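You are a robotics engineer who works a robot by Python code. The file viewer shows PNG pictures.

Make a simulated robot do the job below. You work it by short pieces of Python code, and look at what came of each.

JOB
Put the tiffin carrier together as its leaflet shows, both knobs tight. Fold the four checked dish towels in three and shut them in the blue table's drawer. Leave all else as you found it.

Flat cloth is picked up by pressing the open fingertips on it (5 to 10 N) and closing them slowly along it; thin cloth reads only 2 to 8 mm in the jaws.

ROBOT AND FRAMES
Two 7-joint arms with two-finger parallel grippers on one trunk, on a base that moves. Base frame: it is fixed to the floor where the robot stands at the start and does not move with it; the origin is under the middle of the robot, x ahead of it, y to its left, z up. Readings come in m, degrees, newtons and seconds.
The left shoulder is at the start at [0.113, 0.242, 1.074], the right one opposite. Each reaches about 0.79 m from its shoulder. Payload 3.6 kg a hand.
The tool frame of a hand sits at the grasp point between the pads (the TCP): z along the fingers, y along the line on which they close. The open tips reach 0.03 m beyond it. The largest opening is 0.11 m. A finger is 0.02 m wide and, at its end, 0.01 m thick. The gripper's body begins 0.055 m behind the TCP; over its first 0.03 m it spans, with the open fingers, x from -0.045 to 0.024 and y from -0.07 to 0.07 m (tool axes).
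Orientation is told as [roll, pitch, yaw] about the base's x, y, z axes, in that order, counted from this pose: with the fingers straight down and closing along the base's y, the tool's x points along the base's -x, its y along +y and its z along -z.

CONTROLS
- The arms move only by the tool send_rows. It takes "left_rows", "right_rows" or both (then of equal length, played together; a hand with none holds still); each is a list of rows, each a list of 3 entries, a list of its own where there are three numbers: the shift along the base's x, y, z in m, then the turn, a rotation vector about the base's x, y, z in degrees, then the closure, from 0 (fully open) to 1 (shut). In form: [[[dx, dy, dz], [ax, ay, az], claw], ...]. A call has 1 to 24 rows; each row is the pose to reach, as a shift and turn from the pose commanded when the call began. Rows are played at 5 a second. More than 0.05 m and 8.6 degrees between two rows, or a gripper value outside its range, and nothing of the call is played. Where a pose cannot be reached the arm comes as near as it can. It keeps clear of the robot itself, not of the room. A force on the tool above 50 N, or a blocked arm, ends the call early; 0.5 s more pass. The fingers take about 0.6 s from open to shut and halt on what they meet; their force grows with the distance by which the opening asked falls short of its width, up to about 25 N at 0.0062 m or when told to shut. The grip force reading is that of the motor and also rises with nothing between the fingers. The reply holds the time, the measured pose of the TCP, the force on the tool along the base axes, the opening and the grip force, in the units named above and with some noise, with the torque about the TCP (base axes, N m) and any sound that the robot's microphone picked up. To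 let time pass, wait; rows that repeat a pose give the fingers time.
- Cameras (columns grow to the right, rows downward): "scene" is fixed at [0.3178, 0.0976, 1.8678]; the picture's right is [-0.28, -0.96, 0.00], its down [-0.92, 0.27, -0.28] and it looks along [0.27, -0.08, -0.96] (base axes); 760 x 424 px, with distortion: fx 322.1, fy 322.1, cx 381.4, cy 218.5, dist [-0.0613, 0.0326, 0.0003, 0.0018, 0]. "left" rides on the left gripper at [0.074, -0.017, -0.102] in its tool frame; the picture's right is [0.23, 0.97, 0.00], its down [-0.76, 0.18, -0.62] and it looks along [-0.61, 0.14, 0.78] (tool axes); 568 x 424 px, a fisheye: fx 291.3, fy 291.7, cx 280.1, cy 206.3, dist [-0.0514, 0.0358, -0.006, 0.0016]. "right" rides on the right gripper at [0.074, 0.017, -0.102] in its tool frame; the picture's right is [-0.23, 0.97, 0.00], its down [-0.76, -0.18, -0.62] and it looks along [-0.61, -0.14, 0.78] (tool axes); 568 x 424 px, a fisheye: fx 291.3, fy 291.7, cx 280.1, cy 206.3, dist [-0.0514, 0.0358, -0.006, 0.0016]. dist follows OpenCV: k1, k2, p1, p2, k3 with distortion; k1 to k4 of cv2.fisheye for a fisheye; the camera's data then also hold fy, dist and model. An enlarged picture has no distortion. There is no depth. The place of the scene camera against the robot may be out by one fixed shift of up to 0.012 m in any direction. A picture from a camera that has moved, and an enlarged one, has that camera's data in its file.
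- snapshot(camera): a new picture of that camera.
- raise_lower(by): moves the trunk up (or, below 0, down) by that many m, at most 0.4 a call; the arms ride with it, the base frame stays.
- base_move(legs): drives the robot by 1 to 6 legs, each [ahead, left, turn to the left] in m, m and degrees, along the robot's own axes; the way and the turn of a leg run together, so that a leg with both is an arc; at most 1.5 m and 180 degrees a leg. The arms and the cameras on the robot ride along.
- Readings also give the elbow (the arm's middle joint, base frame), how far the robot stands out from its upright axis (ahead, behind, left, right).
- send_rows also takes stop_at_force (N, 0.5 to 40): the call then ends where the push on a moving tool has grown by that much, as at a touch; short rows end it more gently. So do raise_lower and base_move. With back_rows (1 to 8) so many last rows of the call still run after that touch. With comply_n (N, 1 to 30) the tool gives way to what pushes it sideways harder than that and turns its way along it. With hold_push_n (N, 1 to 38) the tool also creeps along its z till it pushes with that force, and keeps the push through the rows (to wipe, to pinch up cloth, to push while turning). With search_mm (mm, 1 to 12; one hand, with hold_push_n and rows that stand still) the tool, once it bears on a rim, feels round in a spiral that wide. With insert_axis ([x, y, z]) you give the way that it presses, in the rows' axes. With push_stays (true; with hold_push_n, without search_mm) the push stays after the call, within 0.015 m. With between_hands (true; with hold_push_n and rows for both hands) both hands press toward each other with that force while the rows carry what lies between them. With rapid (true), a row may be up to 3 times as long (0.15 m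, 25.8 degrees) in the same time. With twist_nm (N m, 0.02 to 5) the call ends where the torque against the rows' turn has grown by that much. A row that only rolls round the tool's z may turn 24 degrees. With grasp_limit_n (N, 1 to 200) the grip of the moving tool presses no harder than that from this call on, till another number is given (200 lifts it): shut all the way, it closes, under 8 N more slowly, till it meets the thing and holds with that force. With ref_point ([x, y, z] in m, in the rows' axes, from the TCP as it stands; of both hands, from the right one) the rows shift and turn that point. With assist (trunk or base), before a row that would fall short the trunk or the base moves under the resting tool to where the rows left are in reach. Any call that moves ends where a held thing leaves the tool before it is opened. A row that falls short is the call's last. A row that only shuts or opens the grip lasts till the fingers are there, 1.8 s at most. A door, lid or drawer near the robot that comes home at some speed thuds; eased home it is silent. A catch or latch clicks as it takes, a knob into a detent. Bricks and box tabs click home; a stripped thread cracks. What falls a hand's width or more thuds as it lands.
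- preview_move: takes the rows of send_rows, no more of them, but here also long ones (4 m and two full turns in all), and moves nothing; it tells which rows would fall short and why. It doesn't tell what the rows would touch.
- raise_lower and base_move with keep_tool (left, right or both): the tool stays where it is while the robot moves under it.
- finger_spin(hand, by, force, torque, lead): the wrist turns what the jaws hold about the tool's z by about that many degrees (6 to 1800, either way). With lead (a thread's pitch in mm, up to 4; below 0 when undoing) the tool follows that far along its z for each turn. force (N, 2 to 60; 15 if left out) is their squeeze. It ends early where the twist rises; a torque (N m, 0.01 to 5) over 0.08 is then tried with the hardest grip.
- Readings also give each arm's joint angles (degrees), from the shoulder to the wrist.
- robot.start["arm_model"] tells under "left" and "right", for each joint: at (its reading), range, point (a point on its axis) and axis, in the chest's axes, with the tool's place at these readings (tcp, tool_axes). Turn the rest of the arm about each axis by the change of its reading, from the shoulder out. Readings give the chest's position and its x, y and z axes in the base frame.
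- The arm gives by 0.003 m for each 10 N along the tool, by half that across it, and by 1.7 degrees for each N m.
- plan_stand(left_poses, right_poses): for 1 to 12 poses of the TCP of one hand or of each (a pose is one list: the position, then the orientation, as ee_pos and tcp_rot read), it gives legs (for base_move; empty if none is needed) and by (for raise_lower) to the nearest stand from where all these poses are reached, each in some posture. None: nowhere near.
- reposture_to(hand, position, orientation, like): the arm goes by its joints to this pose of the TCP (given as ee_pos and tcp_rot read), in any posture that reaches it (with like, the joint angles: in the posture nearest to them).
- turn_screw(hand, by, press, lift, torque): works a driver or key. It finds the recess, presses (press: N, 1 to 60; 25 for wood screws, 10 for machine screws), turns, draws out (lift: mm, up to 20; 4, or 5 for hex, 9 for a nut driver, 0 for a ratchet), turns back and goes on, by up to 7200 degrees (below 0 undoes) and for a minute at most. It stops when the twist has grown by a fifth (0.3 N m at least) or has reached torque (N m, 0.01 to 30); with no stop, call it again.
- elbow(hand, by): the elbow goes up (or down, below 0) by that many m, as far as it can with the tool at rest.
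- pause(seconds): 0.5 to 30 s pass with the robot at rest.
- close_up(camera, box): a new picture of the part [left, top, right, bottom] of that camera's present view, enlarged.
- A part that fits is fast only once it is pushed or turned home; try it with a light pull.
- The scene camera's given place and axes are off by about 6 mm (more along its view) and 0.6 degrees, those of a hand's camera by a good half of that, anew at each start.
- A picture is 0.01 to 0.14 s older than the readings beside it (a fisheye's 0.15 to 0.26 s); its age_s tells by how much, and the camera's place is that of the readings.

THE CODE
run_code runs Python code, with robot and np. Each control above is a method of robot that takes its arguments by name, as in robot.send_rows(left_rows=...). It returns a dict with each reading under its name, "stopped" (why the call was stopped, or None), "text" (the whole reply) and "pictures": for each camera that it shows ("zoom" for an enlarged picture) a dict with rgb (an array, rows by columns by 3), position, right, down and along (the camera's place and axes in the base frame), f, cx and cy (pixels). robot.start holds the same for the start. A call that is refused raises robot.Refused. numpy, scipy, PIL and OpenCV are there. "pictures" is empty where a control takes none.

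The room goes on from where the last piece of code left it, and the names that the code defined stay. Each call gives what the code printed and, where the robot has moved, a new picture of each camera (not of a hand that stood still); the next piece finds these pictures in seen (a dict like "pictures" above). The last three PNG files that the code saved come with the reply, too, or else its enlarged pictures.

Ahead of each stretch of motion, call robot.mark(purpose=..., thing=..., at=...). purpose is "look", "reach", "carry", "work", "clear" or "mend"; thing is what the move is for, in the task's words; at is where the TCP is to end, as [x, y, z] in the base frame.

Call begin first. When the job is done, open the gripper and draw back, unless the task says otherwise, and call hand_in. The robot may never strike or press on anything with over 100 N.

Request:
begin()

```text
The code runs in /workdir/runs/start0.
time_s: 0.0
left_ee_pos: [0.3666, 0.4221, 0.9078]
left_tcp_rot: [-0.2, 0.3, 0.2]
left_contact_force: [0.0, 0.0, 0.0]
left_moment: [0.0, 0.0, 0.0]
left_gripper_width: 0.1099
left_grasp_force: 0.0
left_joint angles: [87.0, -20.7, 67.9, 128.8, 33.8, 147.8, 16.1]
left_elbow: [0.403, 0.157, 0.9899]
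right_ee_pos: [0.3494, 0.0177, 0.9258]
right_tcp_rot: [0.5, 0.5, -0.3]
right_contact_force: [0.0, 0.0, 0.0]
right_moment: [0.0, 0.0, 0.0]
right_gripper_width: 0.1099
right_grasp_force: 0.0
right_joint angles: [119.4, 9.4, -93.4, 119.6, -107.9, 98.1, -100.7]
right_elbow: [0.4171, -0.264, 1.1489]
trunk travel left (down, up): [-0.192, 0.571]
robot x, y, heading: [-0.001, -0.0014, -0.1]
stands out: [0.48, 0.27, 0.49, 0.33]
chest position: [0.0945, 0.0001, 1.0786]
chest axes: [[0.9652, 0.0, -0.2613], [0.0, 1.0, -0.0001], [0.2613, 0.0001, 0.9652]]
at 0 s; pictures: scene, right, left
```

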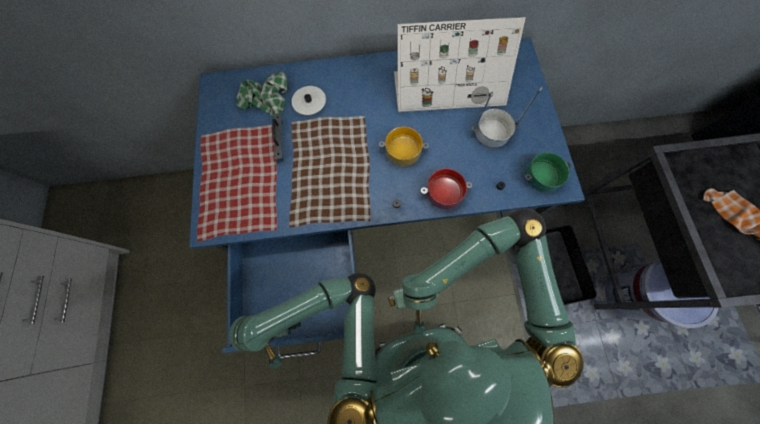

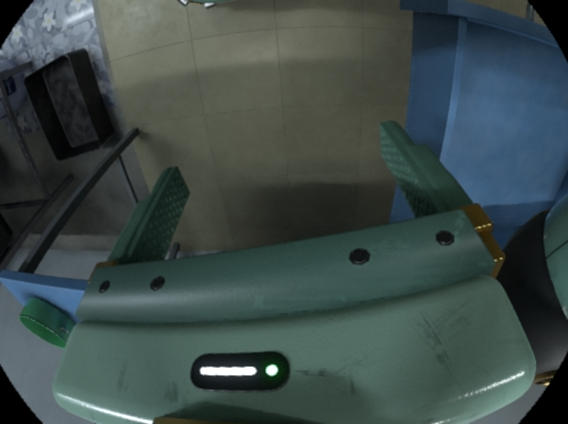

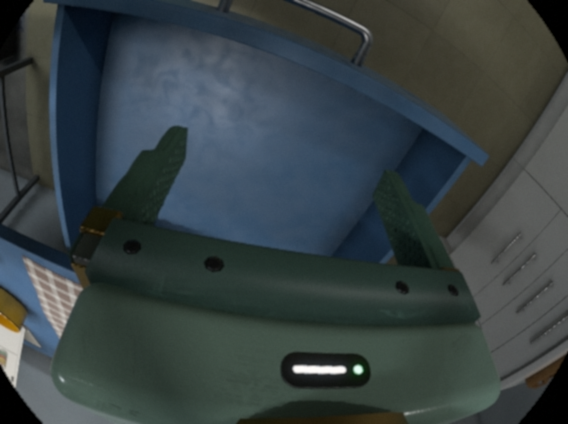

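```python
from PIL import Image
import cv2
def zoom(cam, box, name=None):
    r = robot.close_up(camera=cam, box=box)
    p = r['pictures']['zoom']
    if name: Image.fromarray(p['rgb']).save(name)
    return p
z1=zoom('scene',[390,10,530,118],'z1.png')
z2=zoom('scene',[370,80,590,230],'z2.png')
z3=zoom('scene',[185,60,385,250],'z3.png')
print({k:(v if k!='rgb' else v.shape) for k,v in z1.items()})
print(robot.start.keys())
print(robot.start['arm_model'])
print({k:(v if k!='rgb' else v.shape) for k,v in robot.start['pictures']['left'].items()})
```

```text
{'position': array([0.3178, 0.0976, 1.8678]), 'right': array([-0.2809, -0.9597,  0.    ]), 'down': array([-0.9207,  0.2694, -0.2824]), 'along': array([ 0.271 , -0.0793, -0.9593]), 'f': 1203.8, 'cx': 80.0, 'cy': 799.3, 'age_s': 0.046, 'rgb': (422, 760, 3)}
dict_keys(['stopped', 'text', 'time_s', 'left_ee_pos', 'left_tcp_rot', 'left_contact_force', 'left_moment', 'left_gripper_width', 'left_grasp_force', 'left_joint angles', 'left_elbow', 'right_ee_pos', 'right_tcp_rot', 'right_contact_force', 'right_moment', 'right_gripper_width', 'right_grasp_force', 'right_joint angles', 'right_elbow', 'trunk travel left (down, up)', 'robot x, y, heading', 'stands out', 'chest position', 'chest axes', 'pictures', 'arm_model'])
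{'left': {'at': [86.96, -20.71, 67.89, 128.8, 33.83, 147.83, 16.1], 'range': [[-66.0, 170.0], [-23.0, 147.0], [-147.0, 147.0], [2.0, 144.0], [-164.0, 164.0], [-164.0, 164.0], [-172.0, 172.0]], 'point': [[0.0192, 0.1736, 0.0001], [0.0192, 0.2416, 0.0002], [0.1067, 0.2085, -0.0044], [0.3208, 0.1566, -0.0047], [0.3193, 0.247, 0.0294], [0.2577, 0.4227, 0.0901], [0.2718, 0.4225, 0.037]], 'axis': [[0.0, -1.0, -0.0001], [0.0524, -0.0001, 0.9986], [-0.9341, 0.3536, 0.049], [-0.0844, -0.3521, 0.9321], [0.3149, -0.897, -0.3103], [-0.3589, -0.8308, 0.4254], [-0.2576, 0.004, 0.9662]], 'slides': [False, False, False, False, False, False, False], 'tcp': [0.3066, 0.4219, -0.0935], 'tool_axes': [[-0.9662, -0.0036, -0.2576], [-0.0024, 1.0, -0.0048], [0.2576, -0.004, -0.9662]]}, 'right': {'at': [119.36, 9.36, -93.37, 119.56, -107.88, 98.08, -100.71], 'range': [[-66.0, 170.0], [-23.0, 147.0], [-147.0, 147.0], [2.0, 144.0], [-164.0, 164.0], [-164.0, 164.0], [-172.0, 172.0]], 'point': [[0.0193, -0.1738, 0.0001], [0.0193, -0.2418, 0.0001], [0.0997, -0.257, 0.0454], [0.2924, -0.2639, 0.152], [0.2913, -0.1675, 0.145], [0.2372, 0.0161, 0.1031], [0.2512, 0.0165, 0.0499]], 'axis': [[0.0, -1.0, -0.0001], [0.4908, 0.0001, -0.8713], [0.8597, -0.1627, 0.4842], [-0.4816, 0.0579, 0.8745], [-0.2759, 0.9371, -0.214], [-0.6955, 0.1695, -0.6982], [0.2539, 0.0084, -0.9672]], 'slides': [False, False, False, False, False, False, False], 'tcp': [0.2855, 0.0177, -0.0807], 'tool_axes': [[-0.9672, 0.0052, -0.2539], [0.0029, 1.0, 0.0094], [0.2539, 0.0084, -0.9672]]}}
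{'position': array([0.2936, 0.4041, 1.0099]), 'right': array([-0.2317,  0.9728, -0.0026]), 'down': array([0.7633, 0.1835, 0.6194]), 'along': array([ 0.603 ,  0.1415, -0.7851]), 'f': 291.3, 'cx': 280.1, 'cy': 206.3, 'fy': 291.7, 'dist': array([-0.0514,  0.0358, -0.006 ,  0.0016]), 'model': 'fisheye', 'age_s': 0.197, 'rgb': (424, 568, 3)}
at 0 s; pictures: z1.png, z2.png, z3.png
```

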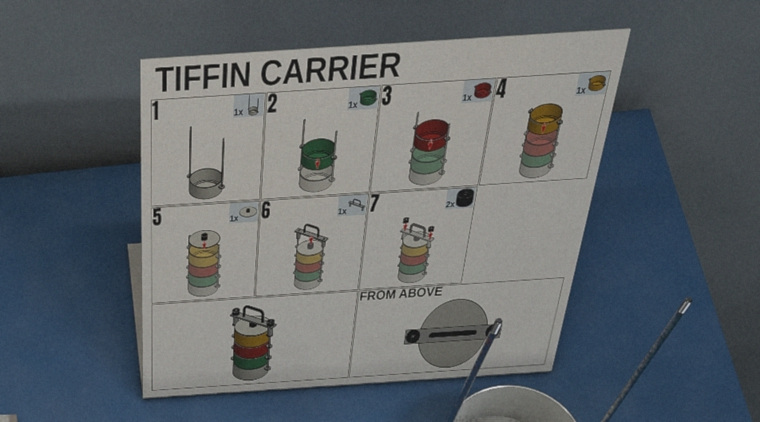

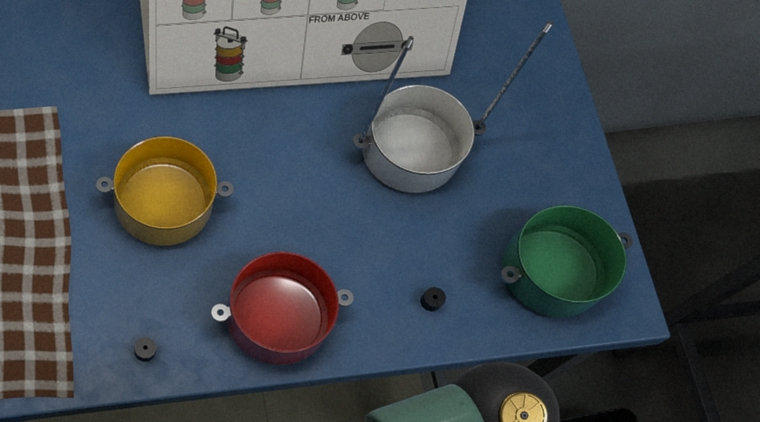

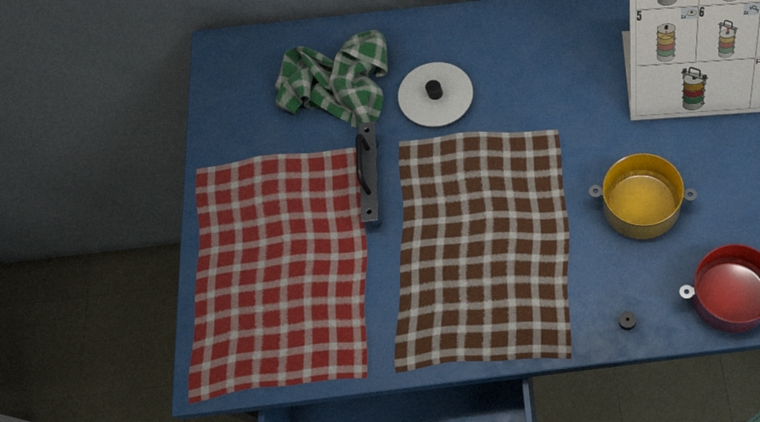

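```python
a=zoom('scene',[398,28,462,64],'z1.png')
b=zoom('scene',[398,55,478,112],'z2.png')
c=zoom('scene',[600,110,760,340],'z3.png')
```

```text
at 0 s; pictures: z1.png, z2.png, z3.png
```

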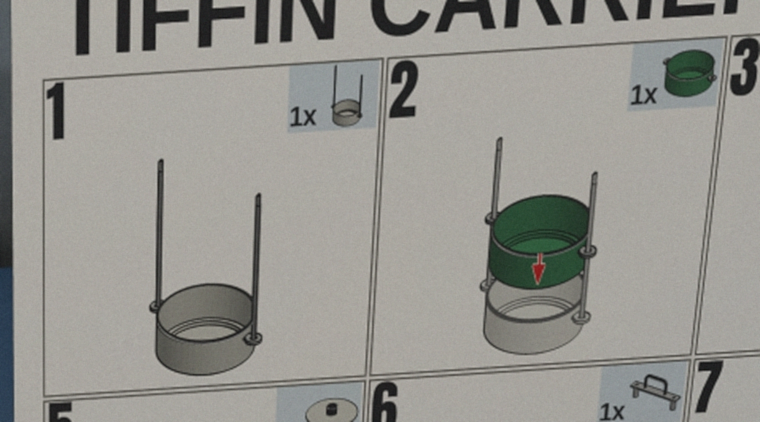

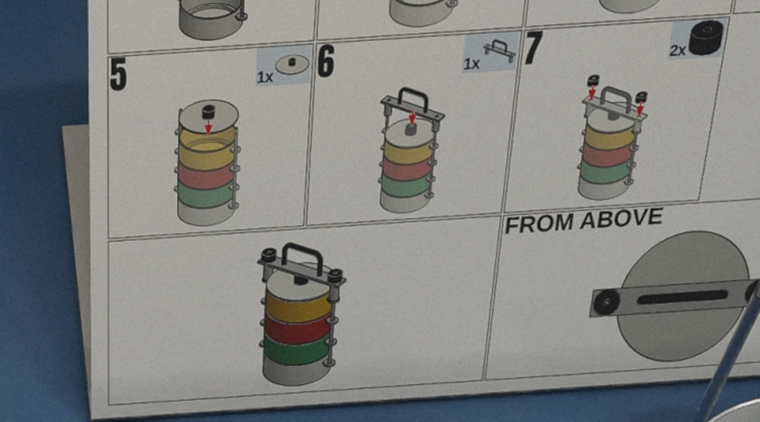

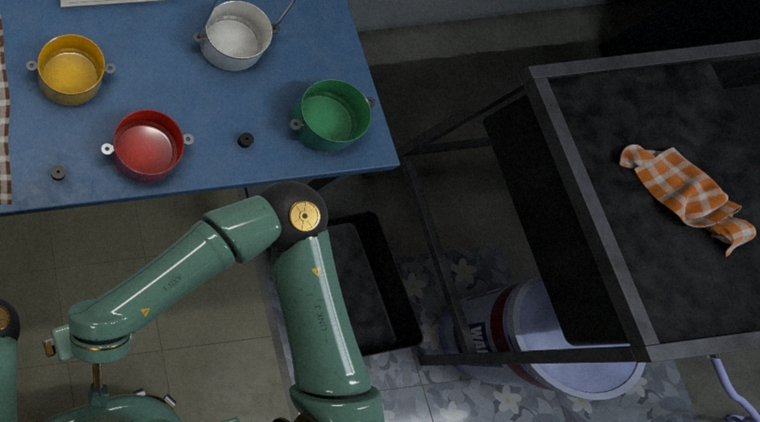

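```python
import numpy as np, cv2
from PIL import Image, ImageDraw
from scipy.spatial.transform import Rotation as Rot
from scipy.optimize import least_squares
np.set_printoptions(precision=4, suppress=True, linewidth=160)
def camR(p):
    M=np.array([p['right'],p['down'],p['along']],float)
    u,s,vt=np.linalg.svd(M); return u@vt
def Kmat(p): return np.array([[p['f'],0,p['cx']],[0,p.get('fy',p['f']),p['cy']],[0,0,1.]])
def ray(p,uv):
    uv=np.array(uv,float).reshape(-1,1,2)
    if p.get('dist') is not None:
        if p.get('model')=='fisheye':
            n=cv2.fisheye.undistortPoints(uv,Kmat(p),np.array(p['dist'],float))
        else:
            n=cv2.undistortPoints(uv,Kmat(p),np.array(p['dist'],float))
        n=n.reshape(-1,2)
    else:
        n=(uv.reshape(-1,2)-[p['cx'],p['cy']])/p['f']
    d=np.c_[n,np.ones(len(n))]@camR(p)
    d/=np.linalg.norm(d,axis=1,keepdims=True)
    return d
def onz(p,uv,z):
    d=ray(p,uv); o=np.array(p['position'])
    t=(z-o[2])/d[:,2]
    r=o+d*t[:,None]
    return r[0] if np.ndim(uv)==1 else r
def proj(p,X):
    X=np.array(X,float); one=X.ndim==1
    c=(X.reshape(-1,3)-np.array(p['position']))@camR(p).T
    if p.get('dist') is not None and p.get('model')=='fisheye':
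        r=np.hypot(c[:,0],c[:,1]); th=np.arctan2(r,c[:,2]); k=p['dist']
        td=th*(1+k[0]*th**2+k[1]*th**4+k[2]*th**6+k[3]*th**8)
        s=td/np.maximum(r,1e-9)
        uv=np.c_[p['f']*c[:,0]*s+p['cx'],p['fy']*c[:,1]*s+p['cy']]
    elif p.get('dist') is not None:
        uv=cv2.projectPoints(c,np.zeros(3),np.zeros(3),Kmat(p),np.array(p['dist'],float))[0].reshape(-1,2)
    else:
        uv=c[:,:2]/c[:,2:]*p['f']+[p['cx'],p['cy']]
    return uv[0] if one else uv
def tri(obs):
    A=np.zeros((3,3));b=np.zeros(3)
    for p,uv in obs:
        d=ray(p,uv)[0];o=np.array(p['position']);M=np.eye(3)-np.outer(d,d);A+=M;b+=M@o
    X=np.linalg.solve(A,b)
    return X,[float(np.linalg.norm(np.cross(X-np.array(p['position']),ray(p,uv)[0]))) for p,uv in obs]
S0=robot.start['pictures']
print({k:v for k,v in S0['scene'].items() if k!='rgb'})
zr=zoom('right',[0,240,130,370],'z1.png')
zl=zoom('left',[0,220,130,400],'z2.png')
zs=zoom('scene',[510,140,600,210],'z3.png')
```

```text
{'position': array([0.3178, 0.0976, 1.8678]), 'right': array([-0.2809, -0.9597,  0.    ]), 'down': array([-0.9207,  0.2694, -0.2824]), 'along': array([ 0.271 , -0.0793, -0.9593]), 'f': 322.1, 'cx': 381.4, 'cy': 218.5, 'fy': 322.1, 'dist': array([-0.0613,  0.0326,  0.0003,  0.0018,  0.    ]), 'model': 'radial', 'age_s': 0.046}
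at 0 s; pictures: z1.png, z2.png, z3.png
```

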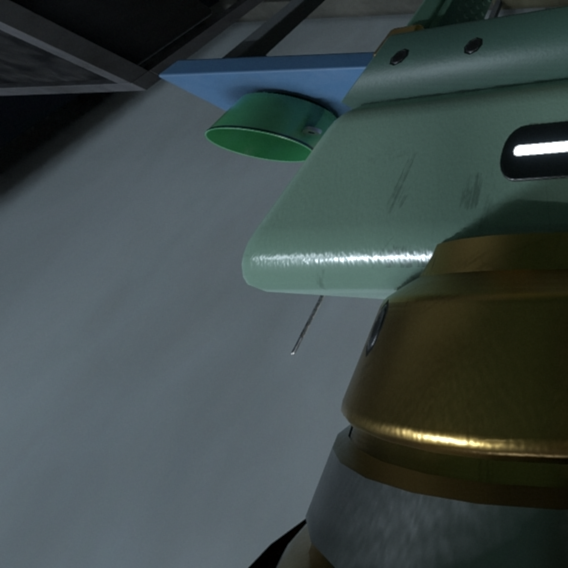

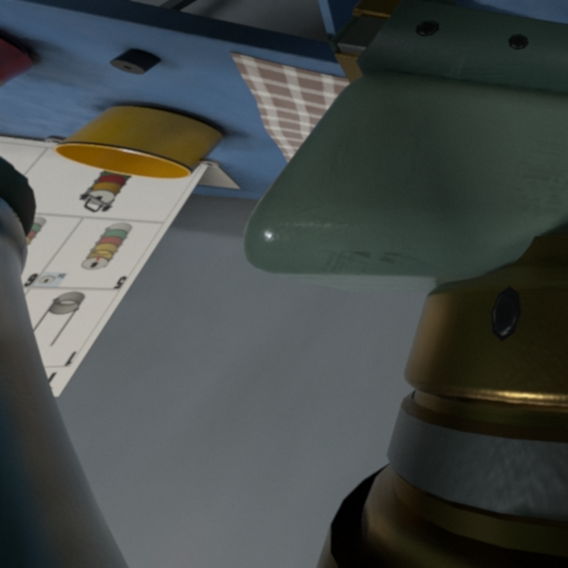

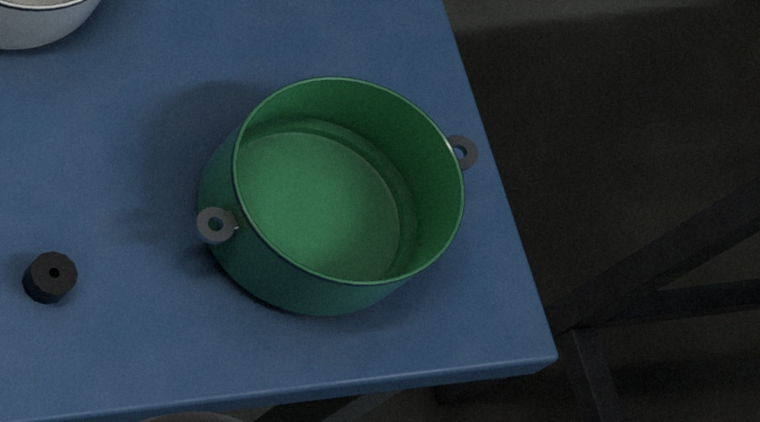

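```python
print('corner',tri([(zr,(160,76)),(zs,(557,357))]))
print('towel',tri([(zl,(231,53)),(z3,(571,358))]))
print('rodtip',tri([(zr,(292,354)),(z2,(548,26))]))
print('knob',tri([(zl,(128,66)),(z2,(145,348))]))
print('ear',tri([(zr,(313,131)),(zs,(215,225))]))
print('leaflet',tri([(zl,(57,396)),(z1,(141,60))]))
sc=S0['scene']
for z in (0.74,):
  for n,uv in dict(FL=(191,246),FR=(584,200),BL=(201,73),BR=(532,39)).items(): print(n,onz(sc,uv,z))
```

```text
corner (array([ 0.4954, -0.7074,  0.7945]), [0.011131814622107319, 0.011131814622107149])
towel (array([0.6286, 0.0573, 0.8092]), [0.013397709699167005, 0.01339770969916693])
rodtip (array([ 0.8168, -0.5461,  1.0511]), [0.010380677347374878, 0.010380677347374622])
knob (array([ 0.6606, -0.0467,  0.8228]), [0.012566899686428466, 0.012566899686428433])
ear (array([ 0.618 , -0.5115,  0.8442]), [0.012463370071833414, 0.012463370071833388])
leaflet (array([ 1.165 , -0.1904,  1.0687]), [0.014296983468128474, 0.014296983468128497])
FL [0.7311 0.6982 0.74  ]
FR [ 0.4917 -0.7503  0.74  ]
BL [1.4889 0.5722 0.74  ]
BR [ 1.2531 -0.8788  0.74  ]
at 0 s; pictures: none, as the robot has not moved
```

```python
zb=zoom('scene',[462,82,552,152],'z1.png')
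zh=zoom('scene',[235,68,335,168],'z2.png')
zd=zoom('scene',[205,215,385,375],'z3.png')
for n,uv in dict(FL=(191,246),FR=(584,200),BL=(201,73),BR=(532,39),redFL=(197,240),redFR=(277,229),redBL=(201,135),redBR=(272,125),brFL=(290,226),brFR=(370,220),brBL=(291,122),brBR=(365,116),lid=(308,100),bar=(278,140),yel=(404,148),red=(447,188),gr=(546,172),base=(493,131),k1=(397,204),k2=(500,186),lfL=(398,111),lfR=(507,106),gt=(262,93)).items(): print(n,onz(sc,uv,0.80))
for n,uv in dict(t1=(654,147),t2=(720,303),or_=(735,208)).items(): print(n,onz(sc,uv,0.80),onz(sc,uv,0.9))
for n,uv in dict(tub1=(572,226),tub2=(595,298),buck=(675,290),cab=(118,252)).items(): print(n,onz(sc,uv,0.1),onz(sc,uv,0.9))
```

```text
FL [0.7091 0.6662 0.8   ]
FR [ 0.4824 -0.7052  0.8   ]
BL [1.4266 0.547  0.8   ]
BR [ 1.2034 -0.8268  0.8   ]
redFL [0.7244 0.6431 0.8   ]
redFR [0.6845 0.3656 0.8   ]
redBL [1.1339 0.5797 0.8   ]
redBR [1.0958 0.3071 0.8   ]
brFL [0.6823 0.3199 0.8   ]
brFR [0.6253 0.0486 0.8   ]
brBL [1.0873 0.2341 0.8   ]
brBR [ 1.0311 -0.0453  0.8   ]
lid [1.1661 0.1501 0.8   ]
bar [1.0248 0.2968 0.8   ]
yel [ 0.8574 -0.1475  0.8   ]
red [ 0.6626 -0.2468  0.8   ]
gr [ 0.6208 -0.6181  0.8   ]
base [ 0.833  -0.4942  0.8   ]
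k1 [ 0.6549 -0.058   0.8   ]
k2 [ 0.6167 -0.4329  0.8   ]
lfL [ 1.0168 -0.1735  0.8   ]
lfR [ 0.9219 -0.5903  0.8   ]
gt [1.253  0.3198 0.8   ]
t1 [ 0.6011 -1.0629  0.8   ] [ 0.5746 -0.9542  0.9   ]
t2 [ 0.032  -0.9721  0.8   ] [ 0.0588 -0.8719  0.9   ]
or_ [ 0.3038 -1.2099  0.8   ] [ 0.3051 -1.0875  0.9   ]
tub1 [ 0.4654 -1.0907  0.1   ] [ 0.3986 -0.553   0.9   ]
tub2 [ 0.0592 -1.0353  0.1   ] [ 0.1762 -0.5226  0.9   ]
buck [-0.0287 -1.4809  0.1   ] [ 0.1281 -0.7666  0.9   ]
cab [1.0497 1.4556 0.1   ] [0.7185 0.8411 0.9   ]
at 0 s; pictures: z1.png, z2.png, z3.png
```

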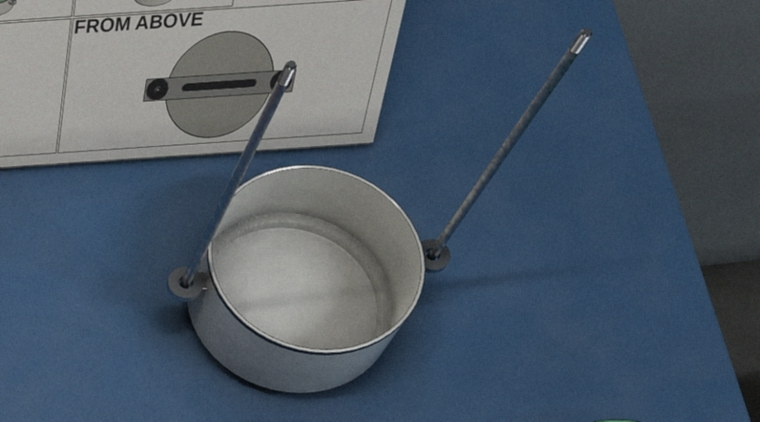

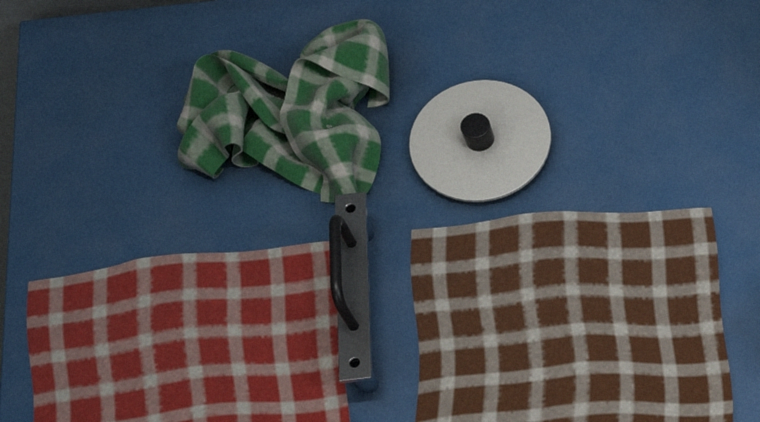

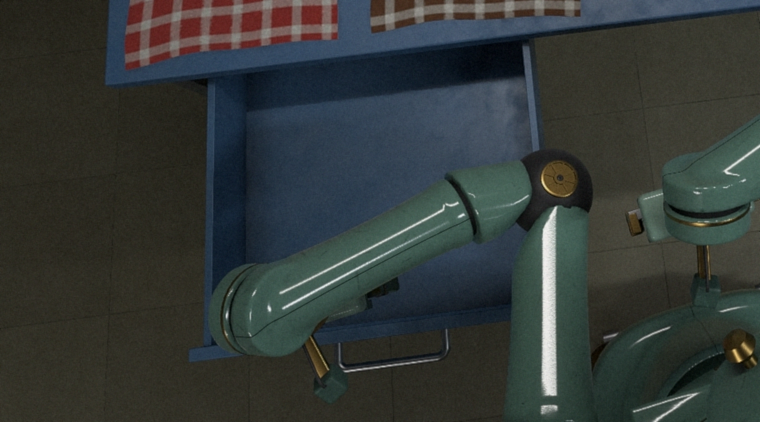

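```python
za=zoom('right',[100,0,320,120],'z1.png')
zb2=zoom('scene',[290,250,620,424],'z2.png')
zc=zoom('left',[0,0,200,200],'z3.png')
print(onz(S0['right'],(200,5),0.0),onz(S0['right'],(200,5),0.25))
for poses in ([[0.83,-0.49,1.08,0,0,0]],[[0.83,-0.49,1.08,0,0,0],[0.62,-0.6,0.84,0,0,0],[0.85,-0.15,0.84,0,0,0]]):
    try:
        r=robot.plan_stand(right_poses=poses); print(r['text'])
    except Exception as e: print('ERR',e)
try:
    r=robot.plan_stand(left_poses=[[1.166,0.15,0.83,0,0,0]]); print(r['text'])
except Exception as e: print('ERR',e)
```

```text
[ 0.1585 -0.2073  0.    ] [ 0.1872 -0.1483  0.25  ]
legs: [[0.3, -0.15, 0.0]]
by: 0.0
legs: [[0.3, -0.075, 0.0]]
by: 0.0
legs: [[0.45, 0.0, 0.0], [0.0, 0.0, -60.0]]
by: 0.1
at 0 s; pictures: scene, z1.png, z2.png, z3.png
```

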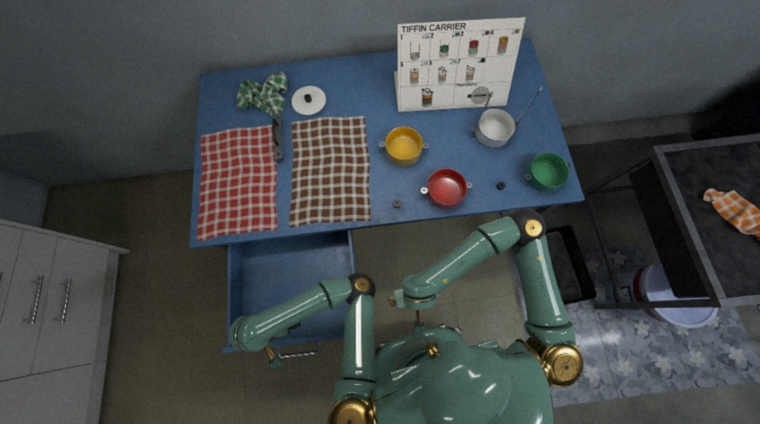

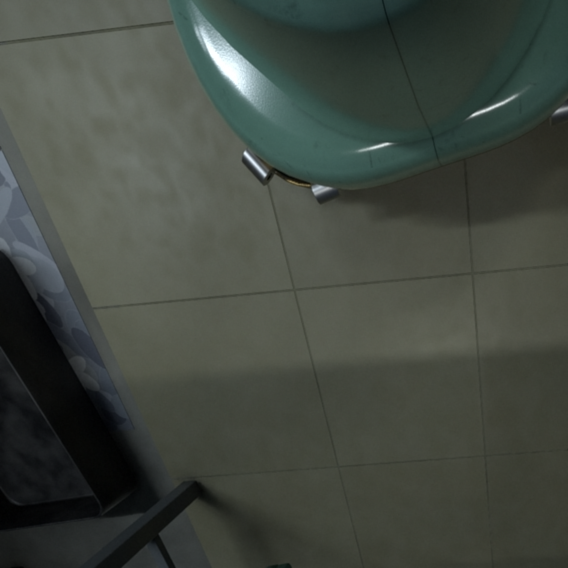

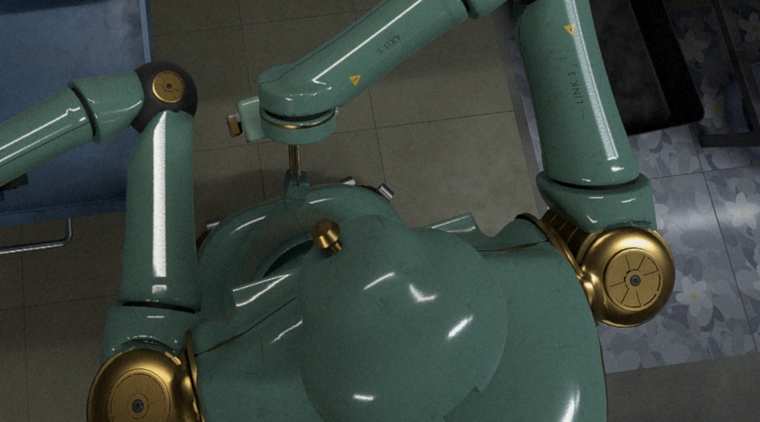

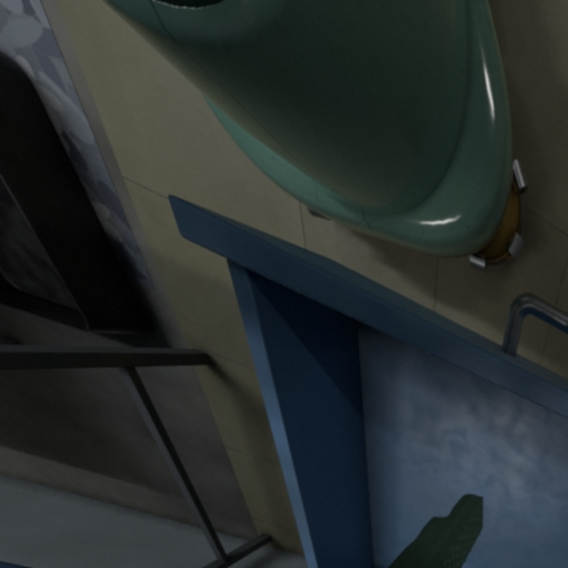

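```python
za=zoom('right',[130,0,400,30],'z1.png')
zc=zoom('left',[0,0,260,20],'z3.png')
for p in (za,zc): print({k:v for k,v in p.items() if k!='rgb'})
zc2=zoom('left',[0,0,30,200],'z2.png')
```

```text
{'position': array([0.2764, 0.0353, 1.0273]), 'right': array([0.2312, 0.9729, 0.0065]), 'down': array([ 0.7657, -0.1861,  0.6157]), 'along': array([ 0.6002, -0.1373, -0.788 ]), 'f': 441.0, 'cx': 322.8, 'cy': 660.8, 'age_s': 0.256}
{'position': array([0.2936, 0.4041, 1.0099]), 'right': array([-0.2317,  0.9728, -0.0026]), 'down': array([0.7633, 0.1835, 0.6194]), 'along': array([ 0.603 ,  0.1415, -0.7851]), 'f': 275.4, 'cx': 590.4, 'cy': 590.4, 'age_s': 0.197}
at 0 s; pictures: z1.png, z3.png, z2.png
```

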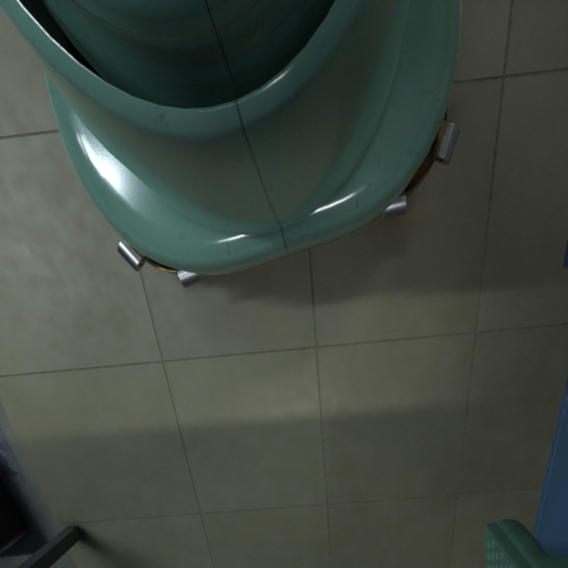

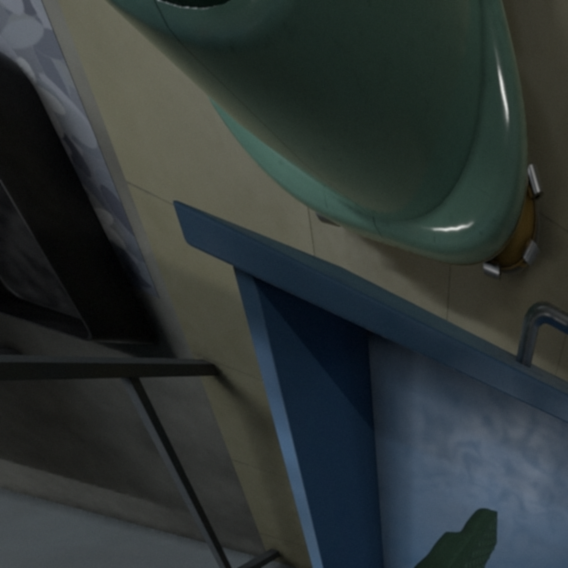

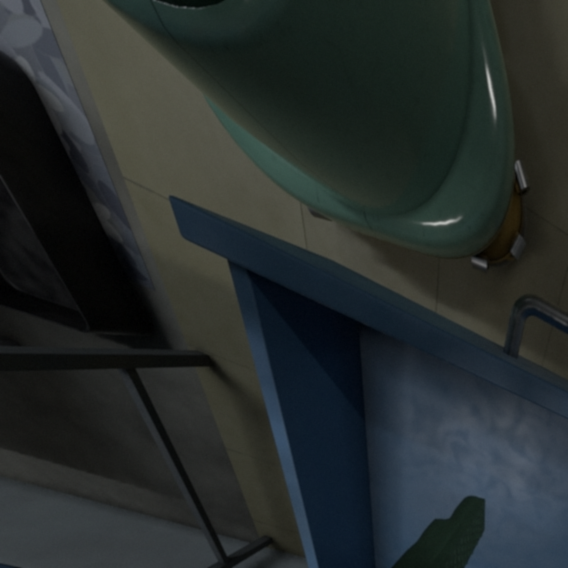

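```python
print('rim',tri([(za,(237,101)),(zc,(157,3))]))
print('front',tri([(za,(287,250)),(zc,(368,232))]))
print('leg',tri([(za,(80,532)),(zc,(218,372))]), onz(za,(80,532),0))
print('wheel',onz(za,(185,285),0.03),onz(za,(455,140),0.03))
L=S0['left'];R=S0['right']
print('drawer front left top corner',tri([(L,(487,155)),(zd,(190,350))]))
print('handle bend L',tri([(L,(368,35)),(zd,(340,368))]))
print('drawer front right corner',tri([(zc,(173,201)),(R,(401,0))]))
for z in (0.76,):
    print([onz(zd,uv,z) for uv in [(190,350),(207,345),(209,82),(530,45),(540,150),(510,305)]])
print(onz(zc,(173,201),0.76),onz(zc,(235,265),0.75))
AM=robot.start['arm_model']
def fk_chest(hand,q,allpts=False):
    m=AM[hand]; Rm=np.eye(3); t=np.zeros(3); pts=[]
    for i in range(7):
        a=np.array(m['axis'][i]);a=a/np.linalg.norm(a); p=np.array(m['point'][i])
        pts.append(Rm@p+t)
        Ri=Rot.from_rotvec(a*np.radians(q[i]-m['at'][i])).as_matrix()
        t=Rm@(p-Ri@p)+t; Rm=Rm@Ri
    tcp=Rm@np.array(m['tcp'])+t
    T=Rm@np.array(m['tool_axes']).T
    return (tcp,T,np.array(pts)) if allpts else (tcp,T)
R0=np.diag([-1.,1,-1])
def rpy2R(rpy): return Rot.from_euler('xyz',rpy,degrees=True).as_matrix()@R0
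def R2rpy(Rm): return Rot.from_matrix(Rm@R0.T).as_euler('xyz',degrees=True)
st=robot.start
C=np.array(st['chest axes']).T; cp=np.array(st['chest position'])
for h in ('left','right'):
    p,T=fk_chest(h,st[h+'_joint angles']); print(cp+C@p,R2rpy(C@T))
```

```text
rim (array([0.147 , 0.0074, 0.5415]), [0.0005196154579320459, 0.0005196154579320505])
front (array([0.205 , 0.0126, 0.3053]), [0.0015146876201549164, 0.001514687620154874])
leg (array([ 0.5254, -0.5814,  0.0591]), [0.0005137784674214599, 0.0005137784674215058]) [ 0.54   -0.6189  0.    ]
wheel [ 0.1819 -0.1792  0.03  ] [0.1217 0.2819 0.03  ]
drawer front left top corner (array([0.3457, 0.6054, 0.816 ]), [0.005287885448082511, 0.005287885448082389])
handle bend L (array([0.274 , 0.5927, 0.3543]), [0.010988419283627418, 0.010988419283627452])
drawer front right corner (array([0.275 , 0.154 , 0.7496]), [0.0010061863960316878, 0.0010061863960316646])
[array([0.3523, 0.6301, 0.76  ]), array([0.3522, 0.6089, 0.76  ]), array([0.6842, 0.5565, 0.76  ]), array([0.6116, 0.1238, 0.76  ]), array([0.4689, 0.1478, 0.76  ]), array([0.2916, 0.2344, 0.76  ])]
[0.2747 0.1639 0.76  ] [0.2936 0.1756 0.75  ]
[0.3659 0.422  0.9083] [-0.24    0.2354  0.2144]
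[0.3491 0.0174 0.9261] [ 0.4334  0.3922 -0.3217]
at 0 s; pictures: none, as the robot has not moved
```

```python
def ik(hand,p,T,cp,C,q0,w=0.002):
    m=AM[hand]; lo=np.array(m['range'])[:,0]+2; hi=np.array(m['range'])[:,1]-2
    pc=C.T@(np.array(p)-cp); Tc=C.T@T
    q0=np.clip(q0,lo+.1,hi-.1)
    def f(q):
        a,B=fk_chest(hand,q)
        return np.r_[(a-pc)*10,Rot.from_matrix(B@Tc.T).as_rotvec()*2,np.radians(q-q0)*w]
    s=least_squares(f,q0,bounds=(lo,hi),x_scale=30,max_nfev=60)
    a,B,pts=fk_chest(hand,s.x,True)
    return s.x,np.linalg.norm(a-pc),np.degrees(Rot.from_matrix(B@Tc.T).magnitude()),cp+C@pts[3]
TH=-9.4
EV=np.array([np.cos(np.radians(TH)),np.sin(np.radians(TH)),0]);EU=np.array([EV[1],-EV[0],0]);EZ=np.array([0,0,1.])
FL=np.array([0.709,0.666,0])
def W(u,v,z=0): return FL+u*EU+v*EV+z*EZ
def UV(p): 
    d=np.array(p,float)-FL; return np.stack([d@EU,d@EV,d@EZ],-1)
def Rz(a): return Rot.from_euler('z',a,degrees=True).as_matrix()
def chest_at(u,v,hd=TH,dz=0,cx=0.0955,tilt=15.15):
    return W(u,v,1.0786+dz)+Rz(hd)@np.array([cx,0,0]), Rz(hd)@Rot.from_euler('y',tilt,degrees=True).as_matrix()
ze=0.845
for n,p,a,b in [('base',zb,(185,283),(435,255)),('green',zs,(215,225),(460,152)),('red',z2,(220,313),(345,297)),('yel',z2,(104,184),(225,189)),('bar',zh,(350,207),(355,362))]:
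    A=onz(p,a,ze);B=onz(p,b,ze);d=B-A
    print(n,(A+B)/2,UV((A+B)/2),np.linalg.norm(d),np.degrees(np.arctan2(d[1],d[0])))
for z in (1.03,1.05,1.07,1.09): print(z,onz(zb,(291,64),z),onz(zb,(587,32),z))
print(onz(zb,(185,283),ze),onz(zb,(435,255),ze))
```

```text
base [ 0.8263 -0.4863  0.845 ] [1.1177 0.304  0.845 ] 0.15883506351624954 -99.13188023821012
green [ 0.6092 -0.598   0.845 ] [1.2634 0.108  0.845 ] 0.15824544912719116 -89.08981815911697
red [ 0.649  -0.2313  0.845 ] [0.895  0.0874 0.845 ] 0.15778624498169996 -98.55509586199705
yel [ 0.8471 -0.1397  0.845 ] [0.7723 0.2679 0.845 ] 0.15653842760348594 -108.95943560407729
bar [1.0161 0.2858 0.845 ] [0.3249 0.365  0.845 ] 0.1550923833968864 170.5664933525408
1.03 [ 0.8521 -0.4176  1.03  ] [ 0.8267 -0.576   1.03  ]
1.05 [ 0.8394 -0.4053  1.05  ] [ 0.8145 -0.56    1.05  ]
1.07 [ 0.8266 -0.393   1.07  ] [ 0.8024 -0.5439  1.07  ]
1.09 [ 0.8139 -0.3807  1.09  ] [ 0.7902 -0.5278  1.09  ]
[ 0.8389 -0.4079  0.845 ] [ 0.8137 -0.5647  0.845 ]
at 0 s; pictures: none, as the robot has not moved
```

```python
def seqtest(hand,cp,C,q,poses,n=6,p0=None,T0=None,show=True):
    if p0 is None:
        a,B=fk_chest(hand,q); p0=cp+C@a; T0=C@B
    q=np.array(q,float)
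    for name,p,T in poses:
        rv=Rot.from_matrix(T@T0.T).as_rotvec(); worst=0
        for s in np.linspace(0,1,n+1)[1:]:
            q,e,ea,el=ik(hand,p0+(p-p0)*s,Rot.from_rotvec(rv*s).as_matrix()@T0,cp,C,q); worst=max(worst,e)
        if show: print(f'{name:8s}',np.round(q),f'e {e:.4f} {ea:.1f} worst {worst:.4f}','elbow',np.round(UV(el),2))
        p0,T0=p,T
    return q
def Y(a): return rpy2R([0,0,a])
poses=[('overG',W(1.255,0.046,0.95),Y(91)),('G',W(1.255,0.046,0.84),Y(91)),('upG',W(1.2,0.1,1.11),Y(85)),('rod',W(1.118,0.243,1.11),Y(81)),('down',W(1.118,0.243,0.89),Y(81)),
('up',W(1.118,0.243,0.95),Y(81)),('R',W(0.895,0.026,0.84),Y(81)),('rod',W(1.118,0.243,1.11),Y(81)),('Y',W(0.783,0.207,0.84),Y(71)),('rod',W(1.118,0.243,1.11),Y(81))]
for (u,v,dz,cx,tl) in [(0.92,-0.28,0,0.0955,15.15),(0.92,-0.26,0.12,0.06,9)]:
    cp,C=chest_at(u,v,TH,dz,cx,tl); print('---',u,v,dz)
    seqtest('right',cp,C,st['right_joint angles'],poses)
```

```text
--- 0.92 -0.28 0
overG    [ 152.   20. -145.  142. -107.   69. -170.] e 0.1469 36.5 worst 0.1469 elbow [1.25 0.05 1.28]
G        [ 130.   28. -145.  142. -131.   77. -170.] e 0.1169 28.9 worst 0.1422 elbow [1.3  0.1  1.17]
upG      [ 168.   40. -118.  142.  -95.   86. -170.] e 0.1328 46.0 worst 0.1394 elbow [ 1.34 -0.04  1.29]
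rod      [ 168.   31. -139.  130. -109.   53. -170.] e 0.0981 43.0 worst 0.1273 elbow [ 1.3  -0.02  1.31]
down     [ 146.   25. -145.  128. -120.   50. -170.] e 0.0501 25.3 worst 0.0883 elbow [1.28 0.07 1.24]
up       [ 156.   25. -145.  131. -114.   49. -170.] e 0.0588 29.1 worst 0.0588 elbow [1.28 0.04 1.28]
R        [ 139.   -9. -121.  125.  -88.   51. -167.] e 0.0000 0.0 worst 0.0450 elbow [1.09 0.09 1.23]
rod      [ 168.   31. -139.  130. -109.   53. -170.] e 0.0981 43.0 worst 0.0981 elbow [ 1.3  -0.02  1.31]
Y        [ 129.  -16. -125.   89.  -90.   54. -170.] e 0.0249 15.6 worst 0.0719 elbow [1.05 0.11 1.18]
rod      [ 168.   31. -139.  130. -109.   53. -170.] e 0.0981 43.0 worst 0.0981 elbow [ 1.3  -0.02  1.31]
--- 0.92 -0.26 0.12
overG    [ 123.   31. -145.  142. -135.   78. -170.] e 0.1109 28.4 worst 0.1109 elbow [1.31 0.08 1.29]
G        [ 102.   45. -145.  138. -162.   78. -170.] e 0.0849 26.3 worst 0.1061 elbow [1.37 0.05 1.18]
upG      [ 158.   24. -145.  142. -105.   60. -170.] e 0.1032 32.0 worst 0.1032 elbow [ 1.27 -0.01  1.44]
rod      [ 154.   25. -145.  130. -112.   48. -170.] e 0.0652 33.2 worst 0.0913 elbow [1.28 0.01 1.42]
down     [ 119.   26. -145.  115. -132.   47. -170.] e 0.0353 21.4 worst 0.0596 elbow [1.28 0.1  1.27]
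up       [ 129.   26. -145.  121. -126.   49. -170.] e 0.0427 23.7 worst 0.0427 elbow [1.28 0.08 1.32]
R        [ 120.  -21. -139.  114. -101.   37. -153.] e 0.0000 0.0 worst 0.0311 elbow [1.03 0.09 1.28]
rod      [ 154.   25. -145.  130. -112.   48. -170.] e 0.0652 33.2 worst 0.0652 elbow [1.28 0.01 1.42]
Y        [ 107.  -21. -135.   77.  -95.   47. -170.] e 0.0239 14.2 worst 0.0465 elbow [1.03 0.1  1.21]
rod      [ 154.   25. -145.  130. -112.   48. -170.] e 0.0652 33.2 worst 0.0652 elbow [1.28 0.01 1.42]
at 0 s; pictures: none, as the robot has not moved
```

```python
rng=np.random.default_rng(0)
def allik(hand,p,T,cp,C,n=25):
    m=AM[hand]; lo=np.array(m['range'])[:,0]; hi=np.array(m['range'])[:,1]
    out=[]
    for i in range(n):
        q,e,ea,el=ik(hand,p,T,cp,C,lo+(hi-lo)*rng.uniform(.1,.9,7))
        if e<0.001 and ea<0.5: out.append((min((q-lo).min(),(hi-q).min()),q,el))
    out.sort(key=lambda x:-x[0]); return out
cp,C=chest_at(0.92,-0.28)
for yaw in (81,-99):
    print('yaw',yaw)
    for mg,q,el in allik('right',W(1.118,0.243,1.0),Y(yaw),cp,C,30)[:10]: print(round(mg),np.round(q),np.round(UV(el),2))
poses2=[(n,p,T@np.diag([-1,-1,1.])) for n,p,T in poses]
seqtest('right',cp,C,st['right_joint angles'],poses2)
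cp,C=chest_at(0.92,-0.26,TH,0.12,0.06,9)
seqtest('right',cp,C,st['right_joint angles'],poses2)
```

```text
yaw 81
32 [ 138.   40. -112.  101.  -98.  103.  113.] [1.34 0.06 1.2 ]
29 [ 141.   38. -117.  101.  -94.   99.  113.] [1.33 0.05 1.22]
18 [ 119.   42.  -88.  101.  146. -124.   13.] [1.35 0.08 1.14]
17 [ 104.   39.  -67.  101. -145.  147.   93.] [1.34 0.09 1.08]
17 [ 114.   42.  -80.  101.  147. -131.   18.] [1.35 0.08 1.12]
15 [ 151.   33. -132.  101.  -80.   87.  113.] [1.31 0.04 1.26]
10 [ 101.   38.  -62.  101. -154.  154.   86.] [1.33 0.1  1.07]
8 [ -46.  139.   73.  101.  145. -107.    0.] [1.34 0.06 1.19]
5 [  99.   38.  -60.  101.  159. -158.   41.] [1.33 0.1  1.06]
3 [-34. 144.  56. 101. -88.  94. 113.] [1.33 0.05 1.23]
yaw -99
43 [ 125.   42.  -95.  101. -113.  117.  -71.] [1.35 0.07 1.16]
40 [ 130.   41. -102.  101. -107.  111.  -69.] [1.35 0.07 1.17]
31 [ 139.   39. -114.  101.  -97.  101.  -67.] [1.34 0.06 1.21]
27 [ 143.   37. -120.  101.  -91.   96.  -67.] [1.33 0.05 1.22]
26 [ 144.   37. -121.  101.  -91.   96.  -67.] [1.33 0.05 1.23]
11 [ 153.   31. -135.  101.  153.  -84.  161.] [1.3  0.04 1.27]
7 [ 150.   34. -130.  101.  150.  -89.  165.] [1.32 0.04 1.25]
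2 [ 145.   36. -123.  101.  148.  -94.  170.] [1.33 0.05 1.23]
2 [-32. 145.  53. 101. -85.  91. -67.] [1.32 0.04 1.24]
2 [ 145.   36. -123.  101.  148.  -94.  170.] [1.33 0.05 1.23]
overG    [  40.   73.   -1.  142. -150.  162. -114.] e 0.0059 1.5 worst 0.0132 elbow [ 1.46 -0.1   1.  ]
G        [  11.   64.    4.  142. -162.  145. -110.] e 0.0085 2.3 worst 0.0105 elbow [ 1.44 -0.15  0.94]
upG      [ 129.   61.  -70.  120. -129.  162.  -98.] e 0.0000 0.0 worst 0.0080 elbow [ 1.42 -0.01  1.15]
rod      [ 125.   36.  -76.   89. -138.  153.  -97.] e 0.0000 0.0 worst 0.0000 elbow [1.32 0.08 1.17]
down     [  89.   41.  -68.  105. -147.  131.  -78.] e 0.0000 0.0 worst 0.0000 elbow [1.35 0.08 1.01]
up       [  98.   41.  -68.  104. -144.  138.  -81.] e 0.0000 0.0 worst 0.0000 elbow [1.35 0.09 1.05]
R        [  80.    4.  -82.  125. -162.  140.  -29.] e 0.0000 0.0 worst 0.0000 elbow [1.16 0.12 0.94]
rod      [ 126.   36.  -79.   89. -134.  150.  -94.] e 0.0000 0.0 worst 0.0000 elbow [1.32 0.08 1.18]
Y        [  87.  -15.  -75.   67. -158.  125.  -47.] e 0.0000 0.0 worst 0.0000 elbow [1.06 0.12 0.99]
rod      [ 127.   36.  -79.   89. -134.  150.  -94.] e 0.0000 0.0 worst 0.0000 elbow [1.32 0.08 1.18]
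overG    [   6.   64.    0.  142. -162.  139. -105.] e 0.0000 0.0 worst 0.0111 elbow [ 1.44 -0.16  1.06]
G        [  -1.   63.  -15.  132. -162.  110.  -92.] e 0.0000 0.0 worst 0.0000 elbow [ 1.44 -0.18  1.05]
upG      [  80.   61.  -44.  131. -150.  162.  -98.] e 0.0000 0.0 worst 0.0000 elbow [ 1.43 -0.02  1.16]
rod      [  91.   36.  -60.   98. -160.  156.  -99.] e 0.0000 0.0 worst 0.0000 elbow [1.33 0.09 1.18]
down     [  62.   36.  -59.   97. -162.  124.  -83.] e 0.0000 0.0 worst 0.0000 elbow [1.32 0.04 1.05]
up       [  70.   37.  -60.  100. -160.  132.  -84.] e 0.0000 0.0 worst 0.0000 elbow [1.33 0.06 1.08]
R        [  66.    8.  -95.  114. -162.  116.  -23.] e 0.0000 0.0 worst 0.0000 elbow [1.18 0.08 1.02]
rod      [ 106.   40.  -80.   98. -130.  130.  -79.] e 0.0000 0.0 worst 0.0000 elbow [1.34 0.07 1.23]
Y        [  73.  -18.  -84.   51. -150.  102.  -44.] e 0.0000 0.0 worst 0.0000 elbow [1.04 0.08 1.07]
rod      [ 106.   40.  -80.   98. -130.  130.  -79.] e 0.0000 0.0 worst 0.0000 elbow [1.34 0.07 1.23]
at 0 s; pictures: none, as the robot has not moved
```

```python
cp,C=chest_at(0.85,-0.29,TH,0.08,0.07,11)
sol=allik('right',W(1.255,0.046,1.0),Y(91),cp,C,30)
for mg,q,el in sol[:8]: print(round(mg),np.round(q),np.round(UV(el),2))
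seqtest('right',cp,C,[110,70,-70,125,-120,130,90],[('o',W(1.255,0.046,1.0),Y(91))]+poses[1:],p0=W(1.255,0.046,1.0),T0=Y(91))
print('left')
for mg,q,el in allik('left',W(0.50,0.10,1.0),Y(-35),cp,C,30)[:12]: print(round(mg),np.round(q),np.round(UV(el),2))
Tl=rpy2R(st['left_tcp_rot'])
for uv in [(245,245),(290,160),(100,245),(0,245),(340,400)]:
    d=ray(zl,uv)[0]; print(uv,np.degrees(np.arctan2(d[1],d[0])),np.degrees(np.arcsin(d[2])))
```

```text
12 [ -23.   83.   45.  132.  139. -128.  -17.] [ 1.4  -0.19  1.13]
12 [   3.   76.   24.  132. -147.  144.   60.] [ 1.4  -0.18  1.09]
12 [  93.   95.  -75.  132.  134. -117.  -24.] [ 1.4  -0.2   1.16]
12 [  84.   95.  -66.  132.  134. -115.  -25.] [ 1.4  -0.2   1.17]
12 [ 28. 109. -20. 132. 129. -91. -39.] [ 1.39 -0.2   1.25]
12 [156. -10. 134. 132.  40.  47. -14.] [ 1.06 -0.01  1.4 ]
12 [ 16. 124. -18. 132. 130. -70. -52.] [ 1.35 -0.19  1.33]
12 [ 16. 124. -18. 132. 130. -70. -52.] [ 1.35 -0.19  1.33]
o        [ 100.   95.  -81.  132. -124.  118.   77.] e 0.0000 0.0 worst 0.0000 elbow [ 1.41 -0.2   1.16]
G        [  85.   90. -101.  127. -130.   81.   96.] e 0.0000 0.0 worst 0.0000 elbow [ 1.4  -0.18  1.14]
upG      [ 119.   74.  -82.  120. -127.  142.   80.] e 0.0000 0.0 worst 0.0000 elbow [ 1.38 -0.1   1.19]
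rod      [ 115.   46.  -83.   89. -131.  135.   85.] e 0.0000 0.0 worst 0.0000 elbow [1.29 0.03 1.21]
down     [  84.   48.  -80.   94. -136.  108.  101.] e 0.0000 0.0 worst 0.0000 elbow [1.3  0.02 1.09]
up       [  92.   49.  -80.   96. -134.  115.   98.] e 0.0000 0.0 worst 0.0000 elbow [1.31 0.02 1.12]
R        [  72.   22.  -89.  126. -159.  120.  151.] e 0.0000 0.0 worst 0.0000 elbow [1.18 0.06 1.01]
rod      [ 114.   46.  -83.   89. -131.  135.   85.] e 0.0000 0.0 worst 0.0000 elbow [1.29 0.03 1.21]
Y        [  78.   -3.  -81.   69. -151.  111.  134.] e 0.0000 0.0 worst 0.0000 elbow [1.05 0.09 1.04]
rod      [ 114.   46.  -83.   89. -131.  136.   84.] e 0.0000 0.0 worst 0.0000 elbow [1.29 0.03 1.21]
left
17 [  60.   73.  -36.  127. -143.  138.  150.] [ 0.31 -0.1   1.1 ]
17 [ 106.   79.  -88.  127.  134. -116.   61.] [ 0.31 -0.11  1.16]
17 [  70.   76.  -48.  127.  138. -130.   70.] [ 0.31 -0.11  1.12]
17 [  66.   75.  -43.  127.  139. -133.   72.] [ 0.31 -0.11  1.11]
17 [  62.   74.  -39.  127.  141. -136.   73.] [ 0.31 -0.11  1.11]
17 [ -7. 127.   8. 127. 132. -70.  33.] [ 0.36 -0.11  1.33]
17 [ -7. 126.   8. 127. 132. -71.  33.] [ 0.36 -0.11  1.32]
17 [ -33.  104.   46.  127.  131. -102.   53.] [ 0.31 -0.12  1.21]
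2 [ 152.  -21.  140.  127. -108.  -55.  -82.] [0.7  0.   1.37]
2 [ 156.  -16.  145.  127. -117.  -49.  -78.] [ 0.68 -0.01  1.39]
2 [152. -21. 140. 127.  42.  55.  69.] [0.7  0.   1.37]
2 [ -6. 145.  -4. 127. -64.  50. 168.] [ 0.43 -0.1   1.39]
(245, 245) -28.80202146975692 -5.869277734883964
(290, 160) -30.374074806626652 -13.87502520929544
(100, 245) -38.96363400118059 -4.808204021730984
(0, 245) -44.03571106890078 -4.218750863314506
(340, 400) -12.713738854939947 4.594061454312794
at 0 s; pictures: none, as the robot has not moved
```

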